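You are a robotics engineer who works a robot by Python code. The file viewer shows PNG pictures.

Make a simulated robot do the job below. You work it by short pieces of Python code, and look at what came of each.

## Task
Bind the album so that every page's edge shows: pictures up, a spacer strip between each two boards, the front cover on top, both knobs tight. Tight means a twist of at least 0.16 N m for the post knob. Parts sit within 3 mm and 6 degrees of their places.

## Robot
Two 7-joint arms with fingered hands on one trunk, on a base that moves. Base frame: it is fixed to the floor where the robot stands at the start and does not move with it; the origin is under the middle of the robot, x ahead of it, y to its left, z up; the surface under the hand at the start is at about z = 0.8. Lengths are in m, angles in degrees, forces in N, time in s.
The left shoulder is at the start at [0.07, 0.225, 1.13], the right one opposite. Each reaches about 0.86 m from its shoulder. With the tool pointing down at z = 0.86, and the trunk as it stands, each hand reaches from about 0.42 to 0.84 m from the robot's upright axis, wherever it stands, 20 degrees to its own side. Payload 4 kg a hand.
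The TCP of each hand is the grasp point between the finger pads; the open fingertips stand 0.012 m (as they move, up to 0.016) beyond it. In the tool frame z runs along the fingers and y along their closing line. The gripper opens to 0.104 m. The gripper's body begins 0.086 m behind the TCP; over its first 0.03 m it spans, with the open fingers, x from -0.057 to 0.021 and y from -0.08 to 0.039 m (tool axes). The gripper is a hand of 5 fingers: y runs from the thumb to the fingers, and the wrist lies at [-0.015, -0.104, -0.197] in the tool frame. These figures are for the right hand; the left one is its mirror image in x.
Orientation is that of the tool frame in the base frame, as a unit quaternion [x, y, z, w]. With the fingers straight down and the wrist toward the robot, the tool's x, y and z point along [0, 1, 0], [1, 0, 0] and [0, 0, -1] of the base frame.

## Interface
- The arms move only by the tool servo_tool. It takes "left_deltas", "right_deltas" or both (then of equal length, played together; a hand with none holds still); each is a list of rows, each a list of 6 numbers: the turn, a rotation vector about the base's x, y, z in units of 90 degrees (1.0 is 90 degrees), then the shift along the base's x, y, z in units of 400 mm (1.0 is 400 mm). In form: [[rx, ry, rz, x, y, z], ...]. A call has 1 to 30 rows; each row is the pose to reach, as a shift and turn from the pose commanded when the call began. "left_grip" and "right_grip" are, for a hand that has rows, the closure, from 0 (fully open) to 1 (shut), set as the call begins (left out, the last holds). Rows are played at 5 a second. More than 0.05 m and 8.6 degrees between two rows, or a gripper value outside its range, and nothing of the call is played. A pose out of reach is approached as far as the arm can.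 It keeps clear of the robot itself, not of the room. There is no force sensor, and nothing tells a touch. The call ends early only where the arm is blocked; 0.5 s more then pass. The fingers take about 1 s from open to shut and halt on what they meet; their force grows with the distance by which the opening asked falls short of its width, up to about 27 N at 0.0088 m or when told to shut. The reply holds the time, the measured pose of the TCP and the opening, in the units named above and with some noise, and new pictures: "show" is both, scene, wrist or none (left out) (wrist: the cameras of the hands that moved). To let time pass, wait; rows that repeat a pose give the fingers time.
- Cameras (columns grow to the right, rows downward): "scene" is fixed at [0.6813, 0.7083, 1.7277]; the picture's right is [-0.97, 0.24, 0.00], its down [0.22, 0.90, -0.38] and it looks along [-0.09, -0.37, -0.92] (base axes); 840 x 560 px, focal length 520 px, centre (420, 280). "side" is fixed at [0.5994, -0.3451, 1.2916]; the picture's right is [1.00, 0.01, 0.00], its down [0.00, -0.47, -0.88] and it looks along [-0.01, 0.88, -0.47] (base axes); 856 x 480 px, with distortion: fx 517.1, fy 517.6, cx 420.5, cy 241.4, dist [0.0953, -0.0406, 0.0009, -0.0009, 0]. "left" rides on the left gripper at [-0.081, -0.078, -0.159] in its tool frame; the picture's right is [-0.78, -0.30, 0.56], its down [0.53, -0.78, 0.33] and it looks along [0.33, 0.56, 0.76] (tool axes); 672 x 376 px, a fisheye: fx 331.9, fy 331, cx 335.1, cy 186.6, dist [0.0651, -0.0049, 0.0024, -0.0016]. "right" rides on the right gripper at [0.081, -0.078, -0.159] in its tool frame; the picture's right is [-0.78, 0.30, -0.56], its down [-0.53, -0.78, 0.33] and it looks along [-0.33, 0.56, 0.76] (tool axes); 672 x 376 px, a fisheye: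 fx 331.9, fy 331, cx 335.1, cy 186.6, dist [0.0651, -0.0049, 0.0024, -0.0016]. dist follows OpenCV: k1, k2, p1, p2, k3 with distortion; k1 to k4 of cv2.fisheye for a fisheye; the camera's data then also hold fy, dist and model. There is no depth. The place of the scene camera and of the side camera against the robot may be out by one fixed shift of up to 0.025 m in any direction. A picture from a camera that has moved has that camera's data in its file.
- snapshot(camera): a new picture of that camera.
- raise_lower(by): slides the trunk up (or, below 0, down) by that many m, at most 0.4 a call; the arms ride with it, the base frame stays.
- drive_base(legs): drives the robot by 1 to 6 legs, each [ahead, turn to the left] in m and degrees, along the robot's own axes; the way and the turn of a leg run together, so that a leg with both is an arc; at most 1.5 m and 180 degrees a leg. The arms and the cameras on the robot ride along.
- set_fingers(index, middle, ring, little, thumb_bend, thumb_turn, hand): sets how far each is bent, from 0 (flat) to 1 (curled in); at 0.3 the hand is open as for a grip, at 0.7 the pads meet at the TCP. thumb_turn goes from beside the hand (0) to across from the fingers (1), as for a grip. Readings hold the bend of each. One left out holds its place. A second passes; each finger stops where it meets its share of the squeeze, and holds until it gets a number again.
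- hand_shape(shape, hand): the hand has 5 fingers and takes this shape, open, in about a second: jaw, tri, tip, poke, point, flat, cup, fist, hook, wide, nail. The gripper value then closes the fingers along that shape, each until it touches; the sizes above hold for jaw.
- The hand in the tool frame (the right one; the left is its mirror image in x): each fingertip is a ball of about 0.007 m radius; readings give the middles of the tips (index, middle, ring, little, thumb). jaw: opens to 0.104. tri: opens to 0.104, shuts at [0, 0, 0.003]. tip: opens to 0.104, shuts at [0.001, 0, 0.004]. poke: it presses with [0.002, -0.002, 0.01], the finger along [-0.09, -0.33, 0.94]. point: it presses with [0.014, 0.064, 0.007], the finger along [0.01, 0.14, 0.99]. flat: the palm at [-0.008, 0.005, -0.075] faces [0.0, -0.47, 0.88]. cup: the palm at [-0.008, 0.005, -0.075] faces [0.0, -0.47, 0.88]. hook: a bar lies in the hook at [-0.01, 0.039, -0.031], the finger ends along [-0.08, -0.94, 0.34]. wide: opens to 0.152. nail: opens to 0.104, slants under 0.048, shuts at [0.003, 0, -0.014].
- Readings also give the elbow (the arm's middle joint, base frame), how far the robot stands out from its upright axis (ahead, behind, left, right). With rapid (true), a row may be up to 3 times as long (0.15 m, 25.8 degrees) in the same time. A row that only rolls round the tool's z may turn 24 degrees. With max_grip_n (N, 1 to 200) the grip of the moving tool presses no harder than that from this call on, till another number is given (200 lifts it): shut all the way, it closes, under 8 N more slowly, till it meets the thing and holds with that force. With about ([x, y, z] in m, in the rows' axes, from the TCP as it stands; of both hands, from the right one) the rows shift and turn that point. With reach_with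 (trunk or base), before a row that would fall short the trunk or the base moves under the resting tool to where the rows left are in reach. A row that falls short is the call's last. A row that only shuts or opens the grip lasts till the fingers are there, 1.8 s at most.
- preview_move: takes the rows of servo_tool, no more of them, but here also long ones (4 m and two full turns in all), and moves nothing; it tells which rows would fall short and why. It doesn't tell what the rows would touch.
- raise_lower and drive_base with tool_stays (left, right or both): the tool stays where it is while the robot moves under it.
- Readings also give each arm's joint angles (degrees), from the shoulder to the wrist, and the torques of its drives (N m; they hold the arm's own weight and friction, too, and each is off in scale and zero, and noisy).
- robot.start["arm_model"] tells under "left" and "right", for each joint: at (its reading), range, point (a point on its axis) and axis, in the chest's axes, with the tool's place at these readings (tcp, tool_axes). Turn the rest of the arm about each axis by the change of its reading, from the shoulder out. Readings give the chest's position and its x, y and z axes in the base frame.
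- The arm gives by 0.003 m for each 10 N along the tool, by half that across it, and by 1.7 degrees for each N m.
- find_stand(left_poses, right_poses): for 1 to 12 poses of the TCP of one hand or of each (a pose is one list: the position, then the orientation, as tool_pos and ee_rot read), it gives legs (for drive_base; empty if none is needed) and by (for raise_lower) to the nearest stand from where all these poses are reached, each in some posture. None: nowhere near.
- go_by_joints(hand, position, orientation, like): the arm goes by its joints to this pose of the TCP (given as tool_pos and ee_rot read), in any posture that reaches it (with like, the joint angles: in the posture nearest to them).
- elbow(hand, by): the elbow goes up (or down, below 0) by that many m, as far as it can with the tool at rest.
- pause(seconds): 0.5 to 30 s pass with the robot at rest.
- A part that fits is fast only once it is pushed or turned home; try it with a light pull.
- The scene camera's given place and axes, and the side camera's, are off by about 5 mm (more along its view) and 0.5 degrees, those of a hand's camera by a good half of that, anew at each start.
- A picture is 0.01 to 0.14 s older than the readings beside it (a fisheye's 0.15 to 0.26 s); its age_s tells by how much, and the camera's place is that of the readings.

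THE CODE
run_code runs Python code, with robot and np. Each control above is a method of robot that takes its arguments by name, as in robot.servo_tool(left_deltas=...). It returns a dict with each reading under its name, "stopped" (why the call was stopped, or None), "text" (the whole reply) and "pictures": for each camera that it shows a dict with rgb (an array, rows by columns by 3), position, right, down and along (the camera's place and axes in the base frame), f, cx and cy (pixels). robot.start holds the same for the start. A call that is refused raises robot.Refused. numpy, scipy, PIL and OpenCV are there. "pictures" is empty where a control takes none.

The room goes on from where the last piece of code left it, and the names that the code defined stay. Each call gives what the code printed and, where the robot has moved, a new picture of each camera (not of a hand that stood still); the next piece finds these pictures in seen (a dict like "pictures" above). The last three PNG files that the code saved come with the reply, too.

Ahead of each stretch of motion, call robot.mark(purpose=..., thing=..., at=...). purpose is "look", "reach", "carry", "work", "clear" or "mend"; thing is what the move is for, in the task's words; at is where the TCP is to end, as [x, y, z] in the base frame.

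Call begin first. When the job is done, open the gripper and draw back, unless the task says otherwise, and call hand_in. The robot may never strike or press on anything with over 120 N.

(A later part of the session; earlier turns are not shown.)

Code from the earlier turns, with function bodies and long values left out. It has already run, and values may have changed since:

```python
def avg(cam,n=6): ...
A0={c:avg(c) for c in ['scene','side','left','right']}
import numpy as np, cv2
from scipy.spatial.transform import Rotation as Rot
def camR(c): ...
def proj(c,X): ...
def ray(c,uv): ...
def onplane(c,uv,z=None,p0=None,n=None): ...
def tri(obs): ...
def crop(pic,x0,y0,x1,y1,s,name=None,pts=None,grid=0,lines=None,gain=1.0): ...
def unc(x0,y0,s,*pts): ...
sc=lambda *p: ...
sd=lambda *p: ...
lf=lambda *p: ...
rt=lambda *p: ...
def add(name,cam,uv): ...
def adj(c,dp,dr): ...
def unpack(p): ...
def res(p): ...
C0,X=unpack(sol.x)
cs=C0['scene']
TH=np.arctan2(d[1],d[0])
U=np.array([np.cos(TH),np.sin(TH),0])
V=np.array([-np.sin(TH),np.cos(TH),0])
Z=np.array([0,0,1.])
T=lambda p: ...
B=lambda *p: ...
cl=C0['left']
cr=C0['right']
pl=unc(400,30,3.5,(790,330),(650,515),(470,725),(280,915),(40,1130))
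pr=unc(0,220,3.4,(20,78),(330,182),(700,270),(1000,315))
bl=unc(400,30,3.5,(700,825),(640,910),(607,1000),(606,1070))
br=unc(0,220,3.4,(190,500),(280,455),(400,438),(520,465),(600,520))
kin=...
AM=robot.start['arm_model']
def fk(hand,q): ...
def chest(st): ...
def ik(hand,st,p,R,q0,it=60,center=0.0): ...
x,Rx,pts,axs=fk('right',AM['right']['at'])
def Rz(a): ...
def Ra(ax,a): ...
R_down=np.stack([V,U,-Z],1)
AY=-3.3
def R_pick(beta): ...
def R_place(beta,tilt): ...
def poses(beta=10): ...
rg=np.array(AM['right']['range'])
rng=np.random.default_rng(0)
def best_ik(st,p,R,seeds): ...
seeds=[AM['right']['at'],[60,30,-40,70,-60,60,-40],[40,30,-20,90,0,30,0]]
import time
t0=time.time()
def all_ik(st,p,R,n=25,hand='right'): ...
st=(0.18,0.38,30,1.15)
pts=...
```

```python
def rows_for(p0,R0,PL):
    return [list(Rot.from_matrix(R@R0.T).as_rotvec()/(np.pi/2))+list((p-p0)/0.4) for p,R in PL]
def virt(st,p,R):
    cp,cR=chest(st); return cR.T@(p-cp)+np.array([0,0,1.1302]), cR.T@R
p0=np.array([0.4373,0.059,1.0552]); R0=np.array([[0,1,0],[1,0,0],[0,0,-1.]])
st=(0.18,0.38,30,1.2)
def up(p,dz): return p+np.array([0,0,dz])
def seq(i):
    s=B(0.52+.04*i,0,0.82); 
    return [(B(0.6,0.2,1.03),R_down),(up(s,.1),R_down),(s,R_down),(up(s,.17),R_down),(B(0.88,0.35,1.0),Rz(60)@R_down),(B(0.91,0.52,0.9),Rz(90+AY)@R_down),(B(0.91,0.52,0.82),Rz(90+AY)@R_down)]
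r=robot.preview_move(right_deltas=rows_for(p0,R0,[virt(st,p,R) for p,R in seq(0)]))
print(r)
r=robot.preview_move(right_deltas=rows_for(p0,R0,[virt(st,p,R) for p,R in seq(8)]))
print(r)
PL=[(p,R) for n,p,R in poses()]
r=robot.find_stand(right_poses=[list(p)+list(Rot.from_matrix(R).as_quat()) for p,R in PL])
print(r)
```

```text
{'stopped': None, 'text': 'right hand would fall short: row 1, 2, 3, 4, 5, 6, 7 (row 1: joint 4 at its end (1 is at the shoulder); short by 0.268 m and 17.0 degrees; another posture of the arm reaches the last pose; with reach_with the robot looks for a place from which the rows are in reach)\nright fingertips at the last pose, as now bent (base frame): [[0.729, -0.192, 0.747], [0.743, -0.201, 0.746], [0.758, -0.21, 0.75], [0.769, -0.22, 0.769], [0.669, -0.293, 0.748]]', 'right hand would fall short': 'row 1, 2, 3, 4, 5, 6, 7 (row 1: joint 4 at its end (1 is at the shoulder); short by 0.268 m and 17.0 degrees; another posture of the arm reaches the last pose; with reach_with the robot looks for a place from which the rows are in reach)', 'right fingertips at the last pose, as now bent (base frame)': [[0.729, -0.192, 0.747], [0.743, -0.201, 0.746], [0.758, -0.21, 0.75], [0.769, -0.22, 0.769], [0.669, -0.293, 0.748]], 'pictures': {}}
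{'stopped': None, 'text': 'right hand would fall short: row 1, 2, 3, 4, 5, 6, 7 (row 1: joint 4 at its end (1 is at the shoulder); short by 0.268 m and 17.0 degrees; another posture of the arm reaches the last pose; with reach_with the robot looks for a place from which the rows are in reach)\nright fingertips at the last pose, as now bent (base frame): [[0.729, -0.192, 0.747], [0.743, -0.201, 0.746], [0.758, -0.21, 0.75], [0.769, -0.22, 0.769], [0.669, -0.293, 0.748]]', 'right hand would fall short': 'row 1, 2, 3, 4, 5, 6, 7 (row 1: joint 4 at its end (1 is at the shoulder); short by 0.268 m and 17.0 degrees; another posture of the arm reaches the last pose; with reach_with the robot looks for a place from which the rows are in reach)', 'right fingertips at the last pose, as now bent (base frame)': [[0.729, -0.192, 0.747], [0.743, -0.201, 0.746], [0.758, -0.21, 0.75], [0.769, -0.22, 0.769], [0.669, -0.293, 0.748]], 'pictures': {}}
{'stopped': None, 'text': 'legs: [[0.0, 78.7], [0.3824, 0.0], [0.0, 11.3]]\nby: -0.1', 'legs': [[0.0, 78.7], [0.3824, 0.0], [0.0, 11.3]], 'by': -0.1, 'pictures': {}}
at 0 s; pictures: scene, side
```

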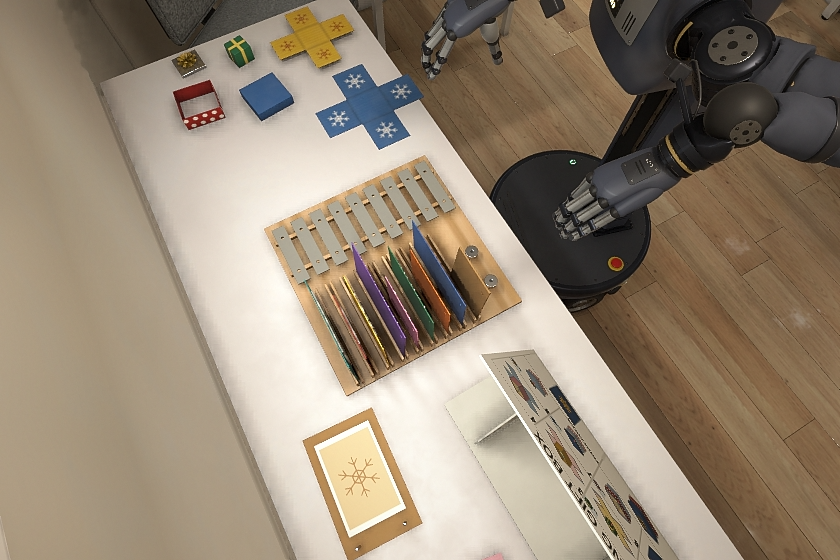

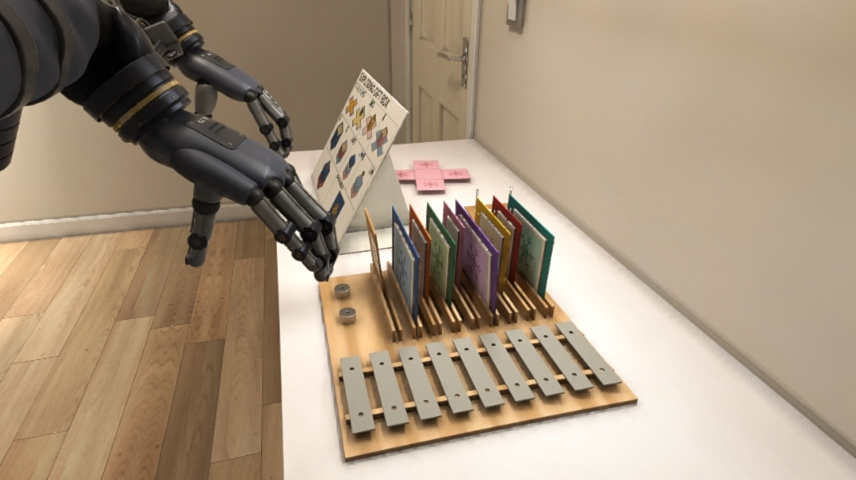

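```python
kin2=r'''
SH=np.array([0.0699,-0.2252,0.0]); WT=np.array([-0.0151,-0.1045,-0.1972])
def Ry_(a): return Rot.from_euler('y',a).as_matrix()
_x,_R,_p,_a=fk('right',[0,0,0,0,0,0,0]); RT0=_R.copy()
E0=np.array([0.02,0,-0.33]); F0=np.array([-0.02,0,-0.31])
_q4=np.radians(np.linspace(7.2,150,600)); _d=np.array([np.linalg.norm(E0+Ry_(-a)@F0) for a in _q4])
def swivel(st,p,R,phis):
    cp,cR=chest(st); w=cR.T@(p+R@WT-cp)-SH; Rc=cR.T@R; d=np.linalg.norm(w)
    if d>_d[0] or d<_d[-1]: return None
    q4=np.interp(-d,-_d,_q4); w0=E0+Ry_(-q4)@F0; a0=w0/np.linalg.norm(w0); e0=E0-a0*(E0@a0); e0/=np.linalg.norm(e0)
    a=w/d; dn=np.array([0,0,-1.]); dn=dn-a*(dn@a); dn/=np.linalg.norm(dn); sd=np.cross(dn,a)   # phi=0 elbow down, 90 elbow to the right
    ph=np.radians(phis); e=np.cos(ph)[:,None]*dn+np.sin(ph)[:,None]*sd
    M0=np.stack([a0,e0,np.cross(a0,e0)],1); M=np.stack([np.broadcast_to(a,e.shape),e,np.cross(a,e)],2)
    Rs=M@M0.T
    q123=-Rot.from_matrix(Rs).as_euler('YXZ',degrees=True)
    alt=np.stack([q123[:,0]+180,180-q123[:,1],q123[:,2]+180],1); alt=(alt+180)%360-180
    Rw=np.transpose(Rs@Ry_(-q4),(0,2,1))@Rc@RT0.T
    q567=-Rot.from_matrix(Rw).as_euler('ZYZ',degrees=True)   # j6<0 family
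    el=T((Rs@E0+SH)@cR.T+cp)
    return q123,alt,np.degrees(q4),q567,el
def marg(q): return np.minimum(q-rg[:,0],rg[:,1]-q).min(-1)
def table(st,p,R,phis):
    s=swivel(st,p,R,phis)
    if s is None: return None
    q=np.c_[s[0],np.full(len(phis),s[2]),s[3]]; qa=np.c_[s[1],np.full(len(phis),s[2]),s[3]]
    return q,qa,s[4]
'''
open('kin2.py','w').write(kin2); exec(kin2)
import warnings; warnings.filterwarnings('ignore')
st=(0.18,0.38,30,1.22)
phis=np.arange(-60,181,20.)
for n,p,R in poses()[:5]+poses()[6:]:
    t=table(st,p,R,phis); print(n)
    if t is None: print(' none'); continue
    q,qa,el=t
    for i,ph in enumerate(phis):
        qq=q[i] if marg(q[i])>marg(qa[i]) else qa[i]
        if marg(qq)>0: print('  ',ph,np.round(qq),round(marg(qq)),np.round(el[i],2))
cp,cR=chest(st); x,Rx,_,_=fk('right',qq); print(cR@x+cp-p,np.degrees(Rot.from_matrix(cR@Rx@R.T).as_rotvec()))
```

```text
s0
   -20.0 [  19.   -4.  117.  128.   24. -113.  -79.] 2 [0.44 0.27 0.9 ]
   0.0 [   3.  -10.  105.  128.   37. -103.  -62.] 12 [0.34 0.26 0.89]
   20.0 [-15. -13.  92. 128.  46. -91. -48.] 10 [0.25 0.22 0.9 ]
   40.0 [-33. -11.  78. 128.  53. -77. -36.] 12 [0.18 0.17 0.94]
   60.0 [-49.  -6.  66. 128.  57. -62. -25.] 16 [0.13 0.11 1.  ]
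   80.0 [-65.   3.  56. 128.  57. -46. -12.] 1 [0.12 0.05 1.07]
   140.0 [  75.  141. -140.  128.  -22.  -18.   99.] 6 [ 0.25 -0.09  1.27]
   160.0 [  59.  128. -138.  128.  -49.  -29.  137.] 9 [ 0.34 -0.1   1.31]
   180.0 [  34.  116. -127.  128.  -57.  -44.  156.] 16 [ 0.43 -0.08  1.32]
sp
   -60.0 [ 66.  -4.  63.  35. -20. -81. -89.] 19 [0.61 0.38 1.09]
   -40.0 [ 61.  -1.  44.  35.  -2. -82. -83.] 22 [0.61 0.36 1.07]
   -20.0 [ 58.   4.  25.  35.  17. -81. -76.] 27 [0.62 0.34 1.06]
   0.0 [ 57.   9.   6.  35.  35. -78. -71.] 32 [0.63 0.31 1.06]
   20.0 [ 57.  15. -13.  35.  53. -74. -66.] 33 [0.64 0.29 1.06]
   40.0 [ 59.  20. -33.  35.  71. -69. -63.] 33 [0.65 0.27 1.07]
   60.0 [ 64.  24. -54.  35.  89. -63. -62.] 33 [0.66 0.25 1.09]
   80.0 [ 69.  27. -76.  35. 109. -57. -63.] 33 [0.67 0.25 1.12]
   100.0 [ 76.  27. -98.  35. 130. -51. -67.] 33 [0.67 0.25 1.14]
   120.0 [  82.   25. -119.   35.  153.  -48.  -73.] 11 [0.68 0.26 1.17]
purple
   -20.0 [  16.   13.   89.   82.   67. -113.   -4.] 2 [0.48 0.19 0.92]
   0.0 [   3.   14.   76.   82.   83. -100.   -0.] 15 [0.42 0.14 0.91]
   20.0 [ -9.  19.  65.  82.  98. -87.  -0.] 28 [0.38 0.09 0.92]
   40.0 [-21.  25.  54.  82. 113. -74.  -4.] 41 [0.35 0.04 0.94]
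   60.0 [-32.  34.  43.  82. 131. -62. -12.] 33 [ 0.34 -0.01  0.99]
   80.0 [-42.  44.  34.  82. 152. -54. -24.] 12 [ 0.35 -0.06  1.04]
   120.0 [ -62.   66.   20.   82. -157.  -53.  -58.] 4 [ 0.42 -0.1   1.14]
   160.0 [ -11.   92.  -62.   82. -117.  -71.  -80.] 44 [ 0.53 -0.06  1.21]
pp
   -60.0 [  63.   14.   74.   36.  -20. -102.   66.] 13 [0.65 0.27 1.08]
   -40.0 [  57.   17.   56.   36.    0. -103.   73.] 12 [0.64 0.26 1.06]
   -20.0 [  53.   21.   39.   36.   21. -102.   79.] 13 [0.64 0.23 1.05]
   0.0 [ 50.  26.  21.  36.  41. -98.  85.] 17 [0.63 0.2  1.04]
   20.0 [ 48.  32.   2.  36.  60. -93.  89.] 22 [0.63 0.18 1.05]
   40.0 [ 49.  38. -17.  36.  79. -87.  91.] 28 [0.64 0.15 1.06]
   60.0 [ 53.  44. -39.  36.  98. -81.  91.] 34 [0.64 0.13 1.08]
   80.0 [ 59.  47. -63.  36. 117. -75.  89.] 34 [0.65 0.12 1.11]
   100.0 [ 68.  49. -88.  36. 138. -70.  85.] 26 [0.66 0.12 1.13]
   120.0 [  77.   48. -114.   36.  159.  -67.   79.] 5 [0.67 0.13 1.16]
s8
   -60.0 [ 51.  12.  94.  87. -17. -79. -72.] 35 [0.61 0.27 1.02]
   -40.0 [ 38.  12.  82.  87.  -5. -82. -58.] 33 [0.57 0.24 0.97]
   -20.0 [ 25.  15.  70.  87.   7. -82. -44.] 33 [0.52 0.2  0.94]
   0.0 [ 12.  21.  59.  87.  19. -79. -30.] 36 [0.48 0.14 0.93]
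   20.0 [ -0.  29.  49.  87.  30. -73. -17.] 42 [0.45 0.08 0.94]
   40.0 [-11.  38.  41.  87.  39. -65.  -4.] 50 [0.43 0.02 0.97]
   60.0 [-22.  49.  33.  87.  48. -55.   8.] 44 [ 0.43 -0.03  1.02]
   80.0 [-34.  60.  28.  87.  54. -44.  19.] 32 [ 0.44 -0.07  1.08]
   100.0 [-49.  72.  27.  87.  58. -32.  32.] 17 [ 0.46 -0.08  1.15]
   120.0 [  91.   97. -129.   87.   57.  -20.   49.] 18 [ 0.5  -0.08  1.21]
   140.0 [-16. 100. -37.  87.  33. -10.  88.] 47 [ 0.54 -0.05  1.26]
   180.0 [ -56.  123.  -29.   87.  -58.  -22. -150.] 10 [0.63 0.05 1.3 ]
cover
   0.0 [  -0.  -16.   89.  114.   85. -113.    0.] 2 [0.32 0.28 0.9 ]
   20.0 [-17. -13.  74. 114.  95. -96.   0.] 10 [0.25 0.22 0.91]
   40.0 [-32.  -7.  59. 114. 105. -79.  -3.] 16 [0.2  0.15 0.93]
   60.0 [-45.   3.  47. 114. 118. -63. -10.] 21 [0.18 0.08 0.98]
   80.0 [-56.  15.  37. 114. 135. -49. -22.] 10 [0.18 0.01 1.03]
   100.0 [-66.  29.  29. 114. 161. -39. -43.] 0 [ 0.22 -0.05  1.09]
   180.0 [  -9.   94.  -81.  114. -108.  -75. -116.] 30 [ 0.52 -0.06  1.22]
cp
   -60.0 [ 64.  12.  70.  24. -17. -89.  74.] 22 [0.65 0.29 1.09]
   -40.0 [ 61.  14.  51.  24.   2. -90.  79.] 22 [0.64 0.28 1.08]
   -20.0 [ 58.  17.  32.  24.  22. -89.  83.] 22 [0.64 0.27 1.07]
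   0.0 [ 56.  20.  13.  24.  41. -87.  86.] 22 [0.64 0.25 1.07]
   20.0 [ 56.  24.  -7.  24.  61. -83.  89.] 22 [0.65 0.23 1.07]
   40.0 [ 57.  28. -27.  24.  80. -79.  91.] 22 [0.65 0.22 1.08]
   60.0 [ 60.  31. -48.  24.  99. -75.  91.] 22 [0.66 0.21 1.09]
   80.0 [ 64.  34. -69.  24. 119. -71.  89.] 22 [0.66 0.21 1.1 ]
   100.0 [ 69.  34. -92.  24. 140. -67.  86.] 22 [0.67 0.21 1.12]
   120.0 [  74.   33. -114.   24.  161.  -65.   82.] 3 [0.67 0.21 1.13]
teal
   -40.0 [  33.   19.   90.   67.   47. -109.  -13.] 6 [0.56 0.2  0.96]
   -20.0 [  22.   20.   77.   67.   65. -100.   -7.] 15 [0.52 0.17 0.94]
   0.0 [ 11.  23.  64.  67.  82. -89.  -3.] 26 [0.48 0.13 0.93]
   20.0 [  1.  29.  51.  67.  99. -78.  -4.] 37 [0.46 0.08 0.94]
   40.0 [ -8.  37.  39.  67. 116. -67.  -7.] 48 [0.44 0.03 0.96]
   60.0 [-15.  46.  27.  67. 136. -58. -15.] 28 [ 0.44 -0.01  1.  ]
   80.0 [-21.  56.  15.  67. 160. -52. -26.] 4 [ 0.45 -0.04  1.04]
   120.0 [ -17.   76.  -23.   67. -150.  -54.  -54.] 14 [ 0.51 -0.06  1.13]
   140.0 [  34.   83.  -91.   67. -128.  -61.  -64.] 36 [ 0.54 -0.04  1.17]
blue
   0.0 [   0.    2.   89.   98.   85. -113.    1.] 2 [0.37 0.19 0.89]
   20.0 [-15.   4.  76.  98.  98. -97.   1.] 18 [0.31 0.15 0.9 ]
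   40.0 [-28.   9.  64.  98. 111. -82.  -3.] 32 [0.26 0.09 0.93]
   60.0 [-41.  16.  53.  98. 125. -69. -10.] 25 [0.24 0.03 0.98]
   80.0 [-53.  26.  44.  98. 143. -58. -23.] 13 [ 0.24 -0.03  1.03]
   180.0 [  -5.   96.  -85.   98. -112.  -81.  -98.] 34 [ 0.52 -0.06  1.23]
[-0.0001  0.0001 -0.0001] [-0.0127  0.0114  0.0082]
at 0 s; pictures: none, as the robot has not moved
```

```python
# wall: light switch seen by side and left cameras
print('switch',T(tri([(C0['side'],(521,33)),(C0['left'],(35,168))])[0]),tri([(C0['side'],(521,33)),(C0['left'],(35,168))])[1])
for z in (0.7,0.75,0.8,0.85):
    print(z,T(onplane(cs,unc(0,0,1.9,(185,170),(370,660),(540,1055)),z=z))[:,0],T(onplane(C0['side'],unc(0,0,1.9,(905,258),(1620,840)),z=z))[:,0])
st=(0.18,0.38,30,1.22)
def hand_pts(p,R): 
    L=np.array([[0,0,0],[0.006,0.066,0.01],[-0.05,0.064,-0.012],[0,-0.068,0.01],[0.081,-0.078,-0.159],[-0.015,-0.104,-0.197]])
    return T(p+L@R.T)
for tgt in (B(0.60,0.0,0.97),B(0.66,0.0,1.0),B(0.54,0,0.92)):
    q,qa,el=table(st,tgt,R_down,np.array([50.])); q1=q[0]; print(np.round(q1),el)
    cp,cR=chest(st); q0=np.array(AM['right']['at']); a=cR@fk('right',q0)[0]+cp
    for s in np.linspace(0,1,9):
        x,Rx,pts,_=fk('right',q0+(q1-q0)*s); p=cR@x+cp; dv=(tgt-a)/np.linalg.norm(tgt-a)
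        print('  ',T(p),round(np.linalg.norm(np.cross(p-a,dv)),3),T(cR@pts[3]+cp))
crop(A0['side'],100,0,360,300,4,'a.png',grid=50,gain=1.5)
crop(A0['scene'],520,0,840,260,4,'b.png',grid=50,gain=1.5)
```

```text
switch [1.0507 0.7646 1.1465] [array([ 0.1, -2.8]), array([2.4, 0.6])]
0.7 [1.0794 1.094  1.0853] [1.1872 1.1888]
0.75 [1.0678 1.0816 1.0734] [1.1271 1.1285]
0.8 [1.0561 1.0693 1.0615] [1.067  1.0683]
0.85 [1.0445 1.0569 1.0496] [1.0069 1.0081]
[-46.  20.  80. 136.  63. -86.   1.] [[ 0.2293 -0.0012  1.0076]]
   [0.529  0.6494 1.1449] 0.0 [0.6381 0.34   1.3368]
   [0.3522 0.6621 1.1966] 0.179 [0.6597 0.3426 1.234 ]
   [0.3402 0.622  1.371 ] 0.291 [0.6528 0.3262 1.1296]
   [0.5162 0.5449 1.4815] 0.352 [0.6174 0.2913 1.0347]
   [0.7395 0.4335 1.4235] 0.379 [0.5566 0.2407 0.9603]
   [0.864  0.2982 1.248 ] 0.356 [0.477  0.1792 0.9162]
   [0.8493 0.1649 1.0727] 0.273 [0.3881 0.1133 0.9091]
   [0.7409 0.0607 0.976 ] 0.147 [0.3016 0.0508 0.9407]
   [0.5999 0.     0.97  ] 0.0 [ 0.2293 -0.001   1.0076]
[-44.  34.  78. 129.  62. -88.   8.] [[ 0.2967 -0.043   1.0277]]
   [0.529  0.6494 1.1449] 0.0 [0.6381 0.34   1.3368]
   [0.3697 0.6669 1.198 ] 0.158 [0.6633 0.3332 1.2354]
   [0.371  0.6356 1.3657] 0.264 [0.66   0.3076 1.1338]
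   [0.549  0.5598 1.4694] 0.337 [0.6289 0.2643 1.0432]
   [0.7667 0.4399 1.4147] 0.371 [0.5741 0.2068 0.9745]
   [0.8883 0.2937 1.2535] 0.343 [0.5031 0.1404 0.9363]
   [0.8799 0.1554 1.0947] 0.256 [0.4258 0.0719 0.9335]
   [0.7856 0.0542 1.0072] 0.134 [0.3536 0.0087 0.9658]
   [ 0.6598 -0.      1.    ] 0.0 [ 0.2966 -0.0428  1.0276]
[-46.   2.  80. 138.  62. -81. -14.] [[0.1683 0.0753 0.9871]]
   [0.529  0.6494 1.1449] 0.0 [0.6381 0.34   1.3368]
   [0.3358 0.6587 1.1942] 0.198 [0.6548 0.3542 1.2346]
   [0.3082 0.6109 1.3745] 0.318 [0.6435 0.3494 1.1296]
   [0.4822 0.5337 1.4952] 0.372 [0.6038 0.3262 1.0325]
   [0.7168 0.4325 1.4352] 0.392 [0.5378 0.2866 0.9541]
   [0.8503 0.3086 1.2394] 0.375 [0.4512 0.2349 0.9047]
   [0.8293 0.1789 1.0374] 0.297 [0.3528 0.1773 0.8922]
   [0.7016 0.0692 0.9243] 0.164 [0.2542 0.1215 0.9203]
   [0.5399 0.     0.92  ] 0.0 [0.1683 0.0755 0.9871]
at 0 s; pictures: a.png, b.png
```

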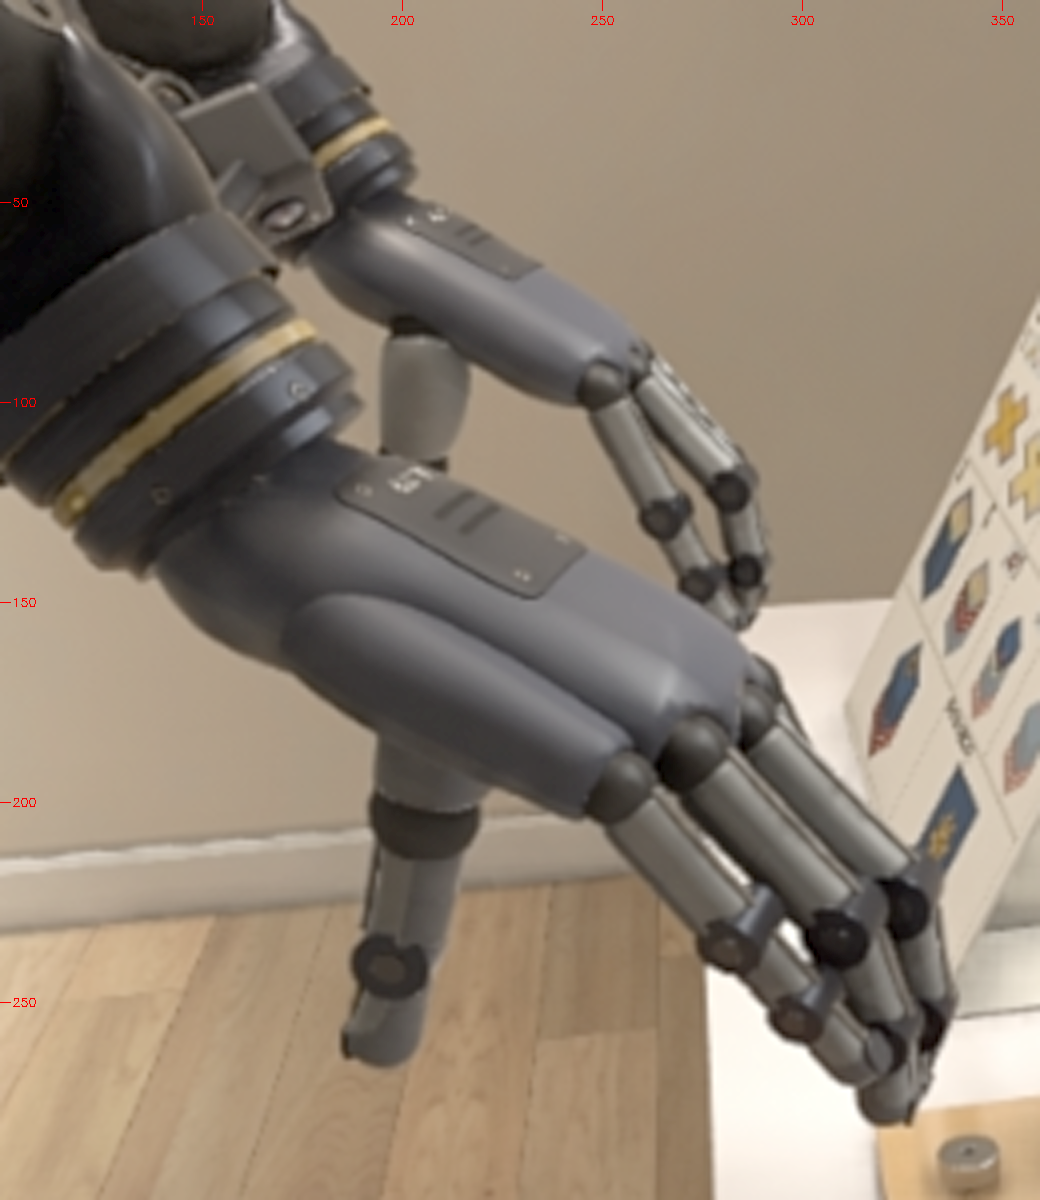

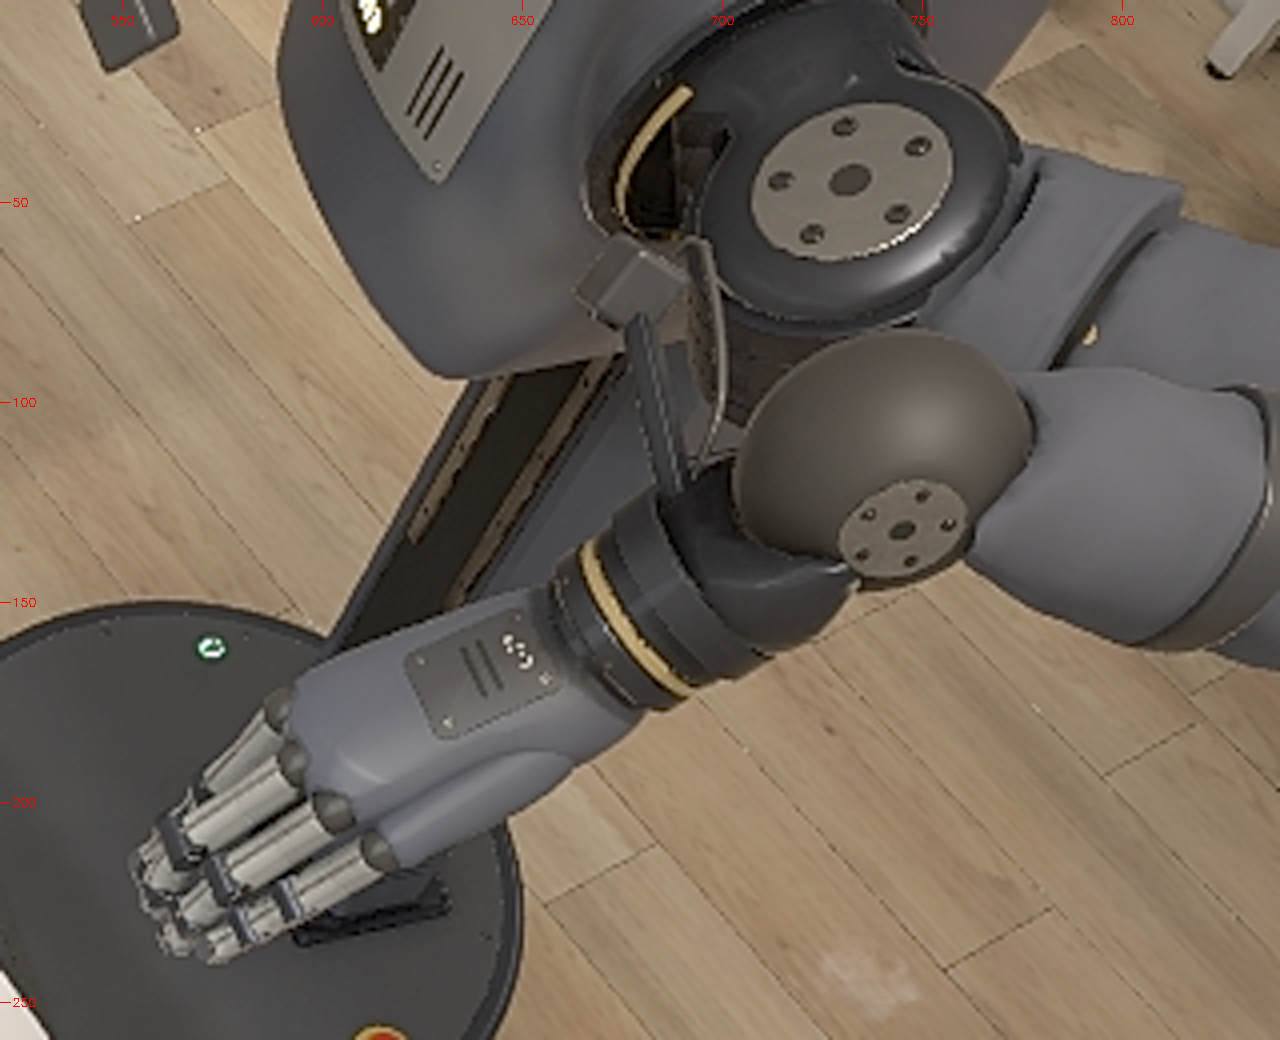

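```python
KP=[('s0',B(0.52,0,0.825),R_down),('s0h',B(0.55,0,0.90),R_down),('s1',B(0.56,0,0.825),R_down),('s1h',B(0.59,0,0.90),R_down),('sp',B(0.905,0.52,0.816),Rz(90+AY)@R_down),
    ('cover',B(0.58,0.205,0.91),R_pick(0)),('coverup',B(0.58,0.205,0.96),R_pick(0)),('blue',B(0.63,0.125,0.91),R_pick(0)),('blueup',B(0.63,0.125,1.06),R_pick(0)),('cp',B(0.943,0.46,0.865),R_place(0,20)),('pp',B(0.938,0.365,0.85),R_place(0,15))]
ph=np.arange(10,91,5.)
def score(st):
    out={}
    for n,p,R in KP:
        t=table(st,p,R,ph)
        if t is None: out[n]=(-99,0); continue
        m=np.maximum(marg(t[0]),marg(t[1])); i=m.argmax(); out[n]=(round(m[i]),int(ph[i]))
    return out
res_=[]
for v0 in (0.36,0.38,0.40,0.42,0.44):
    for h in (20,24,28,32,36,40):
        for zc in (1.12,1.16,1.2,1.24,1.28):
            st=(0.18,v0,h,zc); o=score(st); s=min(min(v[0] for k,v in o.items() if k not in('sp','cp','pp'))*1.0,min(o[k][0] for k in ('sp','cp','pp'))-12)
            res_.append((s,st,o))
res_.sort(key=lambda a:-a[0])
for s,st,o in res_[:14]:
    t=table(st,KP[4][1],KP[4][2],np.array([0.,40,80])); print(s,st,{k:v[0] for k,v in o.items()},np.round(t[2][1],2))
```

```text
20.0 (0.18, 0.44, 36, 1.2) {'s0': 20, 's0h': 21, 's1': 23, 's1h': 23, 'sp': 52, 'cover': 23, 'coverup': 23, 'blue': 28, 'blueup': 28, 'cp': 54, 'pp': 49} [0.64 0.27 1.01]
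20.0 (0.18, 0.44, 40, 1.28) {'s0': 20, 's0h': 21, 's1': 22, 's1h': 25, 'sp': 43, 'cover': 25, 'coverup': 22, 'blue': 26, 'blueup': 26, 'cp': 49, 'pp': 39} [0.63 0.29 1.07]
19.0 (0.18, 0.44, 32, 1.2) {'s0': 20, 's0h': 19, 's1': 25, 's1h': 21, 'sp': 47, 'cover': 26, 'coverup': 24, 'blue': 29, 'blueup': 31, 'cp': 53, 'pp': 48} [0.64 0.28 1.02]
19.0 (0.18, 0.44, 32, 1.24) {'s0': 19, 's0h': 22, 's1': 25, 's1h': 24, 'sp': 39, 'cover': 26, 'coverup': 26, 'blue': 30, 'blueup': 30, 'cp': 47, 'pp': 41} [0.63 0.29 1.06]
19.0 (0.18, 0.44, 36, 1.16) {'s0': 21, 's0h': 19, 's1': 24, 's1h': 21, 'sp': 57, 'cover': 23, 'coverup': 23, 'blue': 28, 'blueup': 28, 'cp': 52, 'pp': 49} [0.64 0.27 0.98]
19.0 (0.18, 0.44, 36, 1.24) {'s0': 19, 's0h': 24, 's1': 22, 's1h': 26, 'sp': 46, 'cover': 25, 'coverup': 22, 'blue': 27, 'blueup': 28, 'cp': 52, 'pp': 45} [0.63 0.28 1.04]
19.0 (0.18, 0.44, 36, 1.28) {'s0': 19, 's0h': 22, 's1': 22, 's1h': 27, 'sp': 36, 'cover': 26, 'coverup': 24, 'blue': 27, 'blueup': 27, 'cp': 44, 'pp': 35} [0.63 0.3  1.08]
19.0 (0.18, 0.44, 40, 1.16) {'s0': 19, 's0h': 21, 's1': 24, 's1h': 23, 'sp': 57, 'cover': 21, 'coverup': 21, 'blue': 26, 'blueup': 26, 'cp': 52, 'pp': 49} [0.65 0.26 0.97]
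19.0 (0.18, 0.44, 40, 1.2) {'s0': 19, 's0h': 23, 's1': 23, 's1h': 25, 'sp': 57, 'cover': 21, 'coverup': 20, 'blue': 26, 'blueup': 26, 'cp': 54, 'pp': 49} [0.64 0.27 1.  ]
18.0 (0.18, 0.42, 32, 1.24) {'s0': 18, 's0h': 18, 's1': 23, 's1h': 21, 'sp': 36, 'cover': 25, 'coverup': 24, 'blue': 31, 'blueup': 31, 'cp': 46, 'pp': 43} [0.64 0.28 1.06]
18 (0.18, 0.44, 28, 1.24) {'s0': 22, 's0h': 20, 's1': 26, 's1h': 23, 'sp': 30, 'cover': 29, 'coverup': 27, 'blue': 32, 'blueup': 31, 'cp': 41, 'pp': 36} [0.63 0.3  1.07]
18.0 (0.18, 0.44, 40, 1.24) {'s0': 18, 's0h': 22, 's1': 22, 's1h': 27, 'sp': 51, 'cover': 22, 'coverup': 21, 'blue': 26, 'blueup': 27, 'cp': 56, 'pp': 49} [0.64 0.28 1.03]
17.0 (0.18, 0.42, 36, 1.2) {'s0': 17, 's0h': 17, 's1': 21, 's1h': 19, 'sp': 50, 'cover': 22, 'coverup': 21, 'blue': 29, 'blueup': 30, 'cp': 55, 'pp': 50} [0.64 0.27 1.01]
17.0 (0.18, 0.42, 40, 1.16) {'s0': 18, 's0h': 17, 's1': 22, 's1h': 19, 'sp': 58, 'cover': 19, 'coverup': 19, 'blue': 28, 'blueup': 27, 'cp': 52, 'pp': 50} [0.65 0.26 0.97]
at 0 s; pictures: none, as the robot has not moved
```

```python
# obstacle point clouds in table frame
_s=np.linspace(0,1,30)[:,None,None]; _t=np.linspace(0,1,30)[None,:,None]
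STAND=(np.array([0.528,0.383,0.80])+_s*np.array([0.154,0.005,0.267])+_t*np.array([-0.016,0.42,0])).reshape(-1,3)
def segd(P,a,b):
    d=b-a; t=np.clip((P-a)@d/(d@d),0,1); return np.linalg.norm(P-(a+t[:,None]*d),axis=1).min()
def clear_stand(st,el,p,R):
    cp,cR=chest(st); sh=T(cR@SH+cp); w=T(p+R@WT)
    return min(segd(STAND,sh,el)-0.05,segd(STAND,el,w)-0.047)
for st in [(0.18,0.36,36,1.22),(0.18,0.38,33,1.2),(0.18,0.38,36,1.24),(0.18,0.40,34,1.22),(0.18,0.40,36,1.26),(0.18,0.40,40,1.28),(0.18,0.42,34,1.24),(0.18,0.44,36,1.26)]:
    o=score(st); print(st,{k:v[0] for k,v in o.items()})
    for z in (0.816,0.87):
        p=B(0.905,0.52,z); R=KP[4][2]; phs=np.array([0.,20,40,60,80,100]); t=table(st,p,R,phs)
        print('    ',z,[round(clear_stand(st,e,p,R),3) for e in t[2]])
```

```text
(0.18, 0.36, 36, 1.22) {'s0': 11, 's0h': 8, 's1': 16, 's1h': 10, 'sp': 38, 'cover': 20, 'coverup': 19, 'blue': 29, 'blueup': 28, 'cp': 52, 'pp': 53}
     0.816 [np.float64(0.013), np.float64(0.036), np.float64(0.053), np.float64(0.064), np.float64(0.072), np.float64(0.076)]
     0.87 [np.float64(0.01), np.float64(0.037), np.float64(0.059), np.float64(0.077), np.float64(0.09), np.float64(0.1)]
(0.18, 0.38, 33, 1.2) {'s0': 14, 's0h': 8, 's1': 16, 's1h': 11, 'sp': 40, 'cover': 22, 'coverup': 21, 'blue': 31, 'blueup': 29, 'cp': 52, 'pp': 53}
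     0.816 [np.float64(0.01), np.float64(0.034), np.float64(0.053), np.float64(0.063), np.float64(0.07), np.float64(0.074)]
     0.87 [np.float64(0.007), np.float64(0.035), np.float64(0.056), np.float64(0.073), np.float64(0.086), np.float64(0.095)]
(0.18, 0.38, 36, 1.24) {'s0': 12, 's0h': 13, 's1': 18, 's1h': 15, 'sp': 37, 'cover': 21, 'coverup': 20, 'blue': 31, 'blueup': 31, 'cp': 50, 'pp': 49}
     0.816 [np.float64(0.003), np.float64(0.026), np.float64(0.043), np.float64(0.056), np.float64(0.065), np.float64(0.071)]
     0.87 [np.float64(0.001), np.float64(0.029), np.float64(0.052), np.float64(0.072), np.float64(0.087), np.float64(0.099)]
(0.18, 0.4, 34, 1.22) {'s0': 15, 's0h': 14, 's1': 21, 's1h': 16, 'sp': 41, 'cover': 23, 'coverup': 21, 'blue': 32, 'blueup': 32, 'cp': 51, 'pp': 50}
     0.816 [np.float64(-0.0), np.float64(0.026), np.float64(0.045), np.float64(0.057), np.float64(0.066), np.float64(0.071)]
     0.87 [np.float64(-0.002), np.float64(0.028), np.float64(0.05), np.float64(0.069), np.float64(0.084), np.float64(0.095)]
(0.18, 0.4, 36, 1.26) {'s0': 14, 's0h': 18, 's1': 19, 's1h': 21, 'sp': 36, 'cover': 23, 'coverup': 21, 'blue': 31, 'blueup': 30, 'cp': 47, 'pp': 44}
     0.816 [np.float64(-0.006), np.float64(0.015), np.float64(0.032), np.float64(0.046), np.float64(0.057), np.float64(0.065)]
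     0.87 [np.float64(-0.008), np.float64(0.02), np.float64(0.045), np.float64(0.066), np.float64(0.084), np.float64(0.097)]
(0.18, 0.4, 40, 1.28) {'s0': 14, 's0h': 17, 's1': 17, 's1h': 21, 'sp': 38, 'cover': 22, 'coverup': 20, 'blue': 29, 'blueup': 29, 'cp': 48, 'pp': 43}
     0.816 [np.float64(-0.011), np.float64(0.012), np.float64(0.031), np.float64(0.047), np.float64(0.06), np.float64(0.07)]
     0.87 [np.float64(-0.012), np.float64(0.017), np.float64(0.044), np.float64(0.068), np.float64(0.087), np.float64(0.102)]
(0.18, 0.42, 34, 1.24) {'s0': 17, 's0h': 19, 's1': 22, 's1h': 21, 'sp': 40, 'cover': 25, 'coverup': 22, 'blue': 31, 'blueup': 30, 'cp': 49, 'pp': 45}
     0.816 [np.float64(-0.01), np.float64(0.015), np.float64(0.034), np.float64(0.048), np.float64(0.058), np.float64(0.066)]
     0.87 [np.float64(-0.012), np.float64(0.018), np.float64(0.042), np.float64(0.063), np.float64(0.08), np.float64(0.093)]
(0.18, 0.44, 36, 1.26) {'s0': 19, 's0h': 23, 's1': 22, 's1h': 28, 'sp': 41, 'cover': 25, 'coverup': 24, 'blue': 28, 'blueup': 28, 'cp': 48, 'pp': 41}
     0.816 [np.float64(-0.022), np.float64(0.004), np.float64(0.025), np.float64(0.041), np.float64(0.054), np.float64(0.064)]
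     0.87 [np.float64(-0.023), np.float64(0.009), np.float64(0.035), np.float64(0.058), np.float64(0.078), np.float64(0.093)]
at 0 s; pictures: none, as the robot has not moved
```

```python
ST=(0.175,0.40,34,1.22)
hov=B(0.60,0.0,0.99)
q,qa,el=table(ST,hov,R_down,np.array([50.])); qh=q[0]; print(np.round(qh),el)
cp,cR=chest(ST); pv=cR.T@(hov-cp)+np.array([0,0,1.22]); Rv=cR.T@R_down
print(pv)
robot.mark(purpose='reach',thing='first spacer strip',at=[float(x) for x in hov])
r=robot.raise_lower(by=0.09); print(r['text'])
try:
    r=robot.go_by_joints(hand='right',position=[float(x) for x in pv],orientation=[float(x) for x in Rot.from_matrix(Rv).as_quat()],like=[float(x) for x in qh])
    print(r['text'])
except robot.Refused as e: print('refused',e)
```

```text
[-50.  19.  90. 131.  69. -87.  -3.] [[0.2353 0.0191 1.021 ]]
[ 0.1287 -0.5693  0.99  ]
t: 1.7
left_tool_pos: [0.3184, 0.3731, 1.1397]
left_ee_rot: [0.707, 0.707, 0.0, 0.0]
left_grip_width: 0.1042
left_shape: jaw
left_bend: [0.3, 0.3, 0.3, 0.3, 0.3, 0.97]
left_fingertips: [[-0.0059, 0.0584, 0.003], [0.0121, 0.0588, 0.0047], [0.0273, 0.0605, 0.0], [0.0425, 0.0575, -0.0189], [0.0008, -0.0593, 0.0015]]
left_joint angles: [60.5, 124.2, -40.1, 141.8, 101.8, -58.8, 29.9]
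left_joint torques: [0.59, 4.67, 5.15, -4.56, -0.15, 0.52, -0.06]
left_elbow: [-0.0745, 0.5075, 1.3187]
right_tool_pos: [0.4384, 0.0592, 1.1436]
right_ee_rot: [0.707, 0.707, 0.0, 0.0]
right_grip_width: 0.1034
right_shape: jaw
right_bend: [0.3, 0.3, 0.3, 0.3, 0.3, 0.97]
right_fingertips: [[0.0059, 0.0575, 0.003], [-0.0107, 0.059, 0.0037], [-0.0282, 0.0593, 0.0005], [-0.0423, 0.0563, -0.0191], [-0.0006, -0.0592, 0.0021]]
right_joint angles: [110.7, 10.1, -85.9, 111.0, -104.6, 96.7, -80.6]
right_joint torques: [11.7, 0.88, 8.23, -3.2, -0.57, 0.18, -0.08]
right_elbow: [0.3773, -0.2618, 1.3345]
trunk travel left (down, up): [-0.715, 0.225]
robot x, y, heading: [0.0013, -0.0004, -0.0]
stands out: [0.514, 0.27, 0.584, 0.322]
chest position: [-0.0001, 0.0004, 1.2174]
chest axes: [[1.0, 0.0, -0.0005], [0.0, 1.0, -0.0003], [0.0005, 0.0003, 1.0]]
t: 9.4
left_tool_pos: [0.3176, 0.374, 1.1395]
left_ee_rot: [0.707, 0.707, 0.0, 0.0]
left_grip_width: 0.1042
left_shape: jaw
left_bend: [0.3, 0.3, 0.3, 0.3, 0.3, 0.97]
left_fingertips: [[-0.0059, 0.0584, 0.003], [0.0121, 0.0588, 0.0047], [0.0273, 0.0605, 0.0], [0.0425, 0.0575, -0.0189], [0.0008, -0.0593, 0.0015]]
left_joint angles: [60.5, 124.1, -40.3, 142.0, 101.4, -58.6, 30.1]
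left_joint torques: [0.28, 4.19, 4.85, -4.12, -0.23, 0.63, -0.01]
left_elbow: [-0.071, 0.5034, 1.3187]
right_tool_pos: [0.1287, -0.5687, 0.9899]
right_ee_rot: [0.883, 0.47, -0.001, 0.0]
right_grip_width: 0.1038
right_shape: jaw
right_bend: [0.3, 0.3, 0.3, 0.3, 0.3, 0.97]
right_fingertips: [[0.0059, 0.0575, 0.003], [-0.0107, 0.059, 0.0037], [-0.0282, 0.0593, 0.0005], [-0.0423, 0.0563, -0.0191], [-0.0006, -0.0592, 0.0021]]
right_joint angles: [-50.0, 18.7, 89.7, 131.1, 68.8, -86.6, -2.6]
right_joint torques: [-4.87, 6.91, 6.25, 2.26, 0.2, 0.56, 0.0]
right_elbow: [-0.1647, -0.3457, 1.0224]
trunk travel left (down, up): [-0.715, 0.225]
robot x, y, heading: [0.0013, -0.0004, -0.0]
stands out: [0.394, 0.27, 0.583, 0.647]
chest position: [0.0013, 0.001, 1.2196]
chest axes: [[1.0, 0.0, -0.0001], [0.0, 1.0, 0.0], [0.0001, 0.0, 1.0]]
at 9 s; pictures: scene, right, left, side
```

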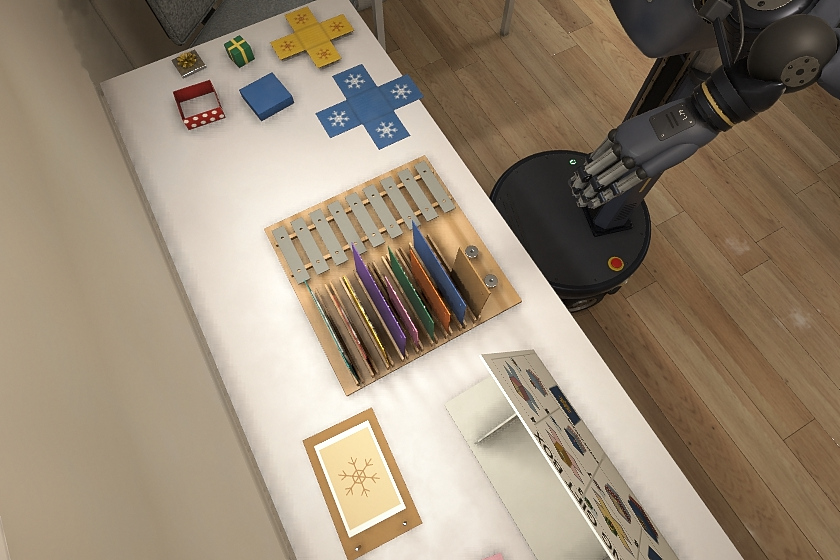

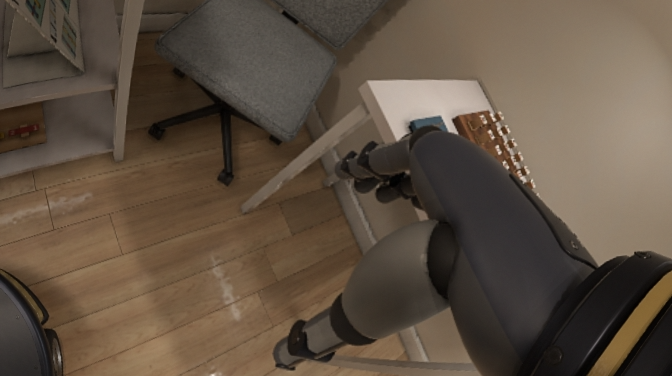

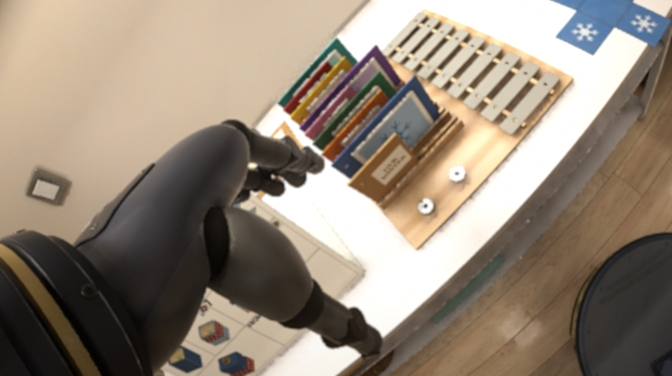

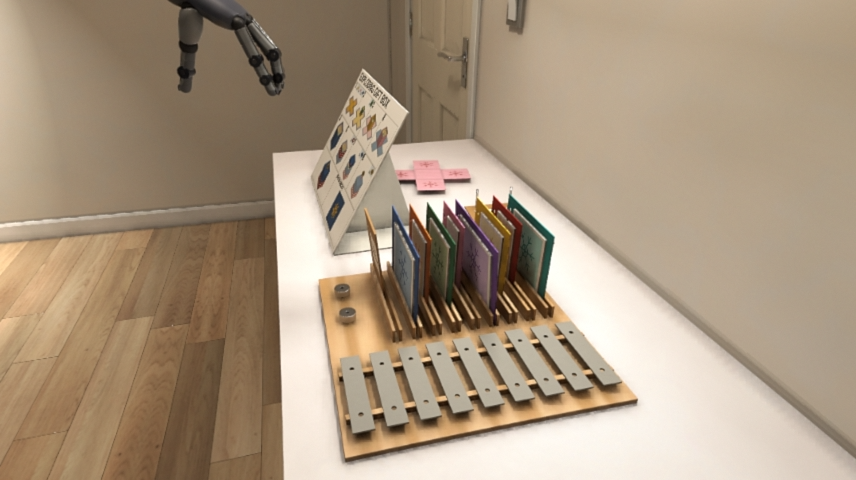

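```python
def virt(st,p,R):
    cp,cR=chest(st); return cR.T@(p-cp)+np.array([0,0,1.22]), cR.T@R
R_sp=Rz(90+AY)@R_down
def cyc(i,pu,ve,vp):
    s=B(0.52+.04*i,0,0.825)
    L=[(up(s,.05),R_down),(s,R_down),(up(s,.06)+0.02*U,R_down),(B(0.8,0.08,1.0),Rz(30)@R_down),(B(0.88,0.35,0.98),Rz(70)@R_down),(B(0.905,0.52,0.88),R_sp),(B(0.905,0.52,0.816),R_sp),(B(0.905,0.52,0.9),R_sp)]
    L2=[(B(0.86,0.25,1.02),Ra(U,35)@R_sp),(B(pu,ve-0.06,0.97),Ra(U,-20)@R_pick(0)),(B(pu,ve+0.02,0.91),R_pick(0)),(B(pu,ve+0.02,1.06),R_pick(0)),(B(0.88,0.25,1.03),Ra(V,60)@R_pick(0)),(B(0.94,vp,0.92),R_place(0,15)),(B(0.94,vp,0.85),R_place(0,15)),(B(0.93,vp-0.04,0.87),R_place(0,25)),(B(0.8,0.15,1.03),Rz(30)@R_down)]
    return L,L2
for i,pu,ve,vp in [(0,0.74,0.094,0.365),(1,0.628,0.106,0.377),(8,0.58,0.19,0.46)]:
    L,L2=cyc(i,pu,ve,vp)
    r=robot.preview_move(right_deltas=rows_for(pv,Rv,[virt(ST,p,R) for p,R in L+L2])); print(r['text'][:400])
```

```text
every row is in reach
right fingertips at the last pose, as now bent (base frame): [[0.437, -0.555, 1.027], [0.436, -0.572, 1.026], [0.435, -0.589, 1.03], [0.432, -0.604, 1.049], [0.32, -0.553, 1.028]]
every row is in reach
right fingertips at the last pose, as now bent (base frame): [[0.437, -0.555, 1.027], [0.436, -0.572, 1.026], [0.435, -0.589, 1.03], [0.432, -0.604, 1.049], [0.32, -0.553, 1.028]]
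every row is in reach
right fingertips at the last pose, as now bent (base frame): [[0.437, -0.555, 1.027], [0.436, -0.572, 1.026], [0.435, -0.589, 1.03], [0.432, -0.604, 1.049], [0.32, -0.553, 1.028]]
at 9 s; pictures: scene, side
```

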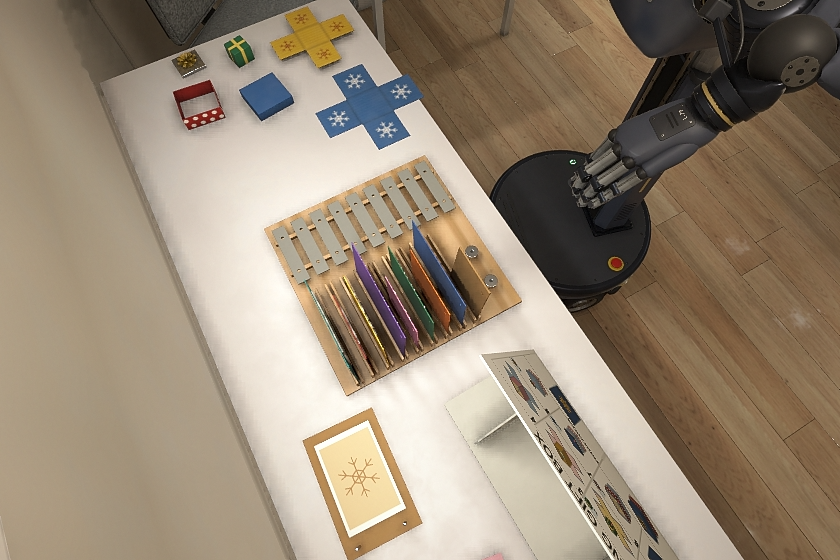

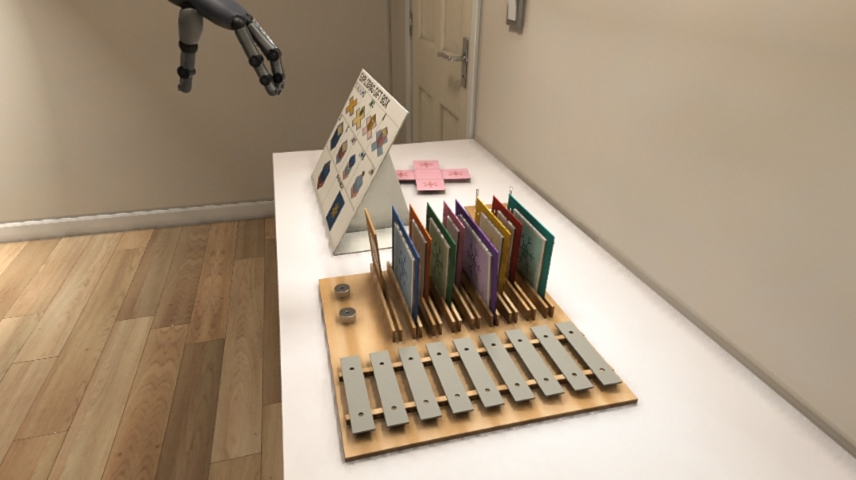

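```python
A1={c:avg(c,4) for c in ['scene','side','left']}
r=robot.drive_base(legs=[[0,89.4],[0.438,-15.3],[0,-24.7]])
print(r['text'])
x,y,h=r['robot x, y, heading']; print(T([x,y,0]),h-np.degrees(TH),T(r['right_tool_pos']))
```

```text
t: 17.4
left_tool_pos: [-0.038, 0.9209, 1.1399]
left_ee_rot: [0.336, 0.942, 0.0, -0.001]
left_grip_width: 0.1042
left_shape: jaw
left_bend: [0.3, 0.3, 0.3, 0.3, 0.3, 0.97]
left_fingertips: [[-0.0059, 0.0584, 0.003], [0.0121, 0.0588, 0.0047], [0.0273, 0.0605, 0.0], [0.0425, 0.0575, -0.0189], [0.0008, -0.0593, 0.0015]]
left_joint angles: [60.5, 124.3, -40.4, 142.0, 101.5, -58.6, 30.0]
left_joint torques: [0.6, 4.64, 4.88, -4.46, -0.22, 0.69, -0.04]
left_elbow: [-0.3865, 0.6987, 1.3207]
right_tool_pos: [0.5721, 0.1783, 0.989]
right_ee_rot: [0.596, 0.803, 0.0, 0.001]
right_grip_width: 0.1038
right_shape: jaw
right_bend: [0.3, 0.3, 0.3, 0.3, 0.3, 0.97]
right_fingertips: [[0.0059, 0.0575, 0.003], [-0.0107, 0.059, 0.0037], [-0.0282, 0.0593, 0.0005], [-0.0423, 0.0563, -0.0191], [-0.0006, -0.0592, 0.0021]]
right_joint angles: [-50.1, 18.6, 89.7, 131.0, 68.8, -86.5, -2.7]
right_joint torques: [-4.68, 7.27, 5.8, 2.46, 0.1, 0.57, -0.01]
right_elbow: [0.2176, 0.0884, 1.0216]
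trunk travel left (down, up): [-0.714, 0.226]
robot x, y, heading: [0.0544, 0.4381, 50.6]
stands out: [0.393, 0.27, 0.583, 0.647]
chest position: [0.0499, 0.4392, 1.2203]
chest axes: [[0.6321, 0.7749, 0.0002], [-0.7749, 0.6321, -0.0001], [-0.0002, -0.0001, 1.0]]
[0.1689 0.4079 0.    ] 35.1863325810558 [0.5989 0.0198 0.989 ]
at 17 s; pictures: scene, right, left, side
```

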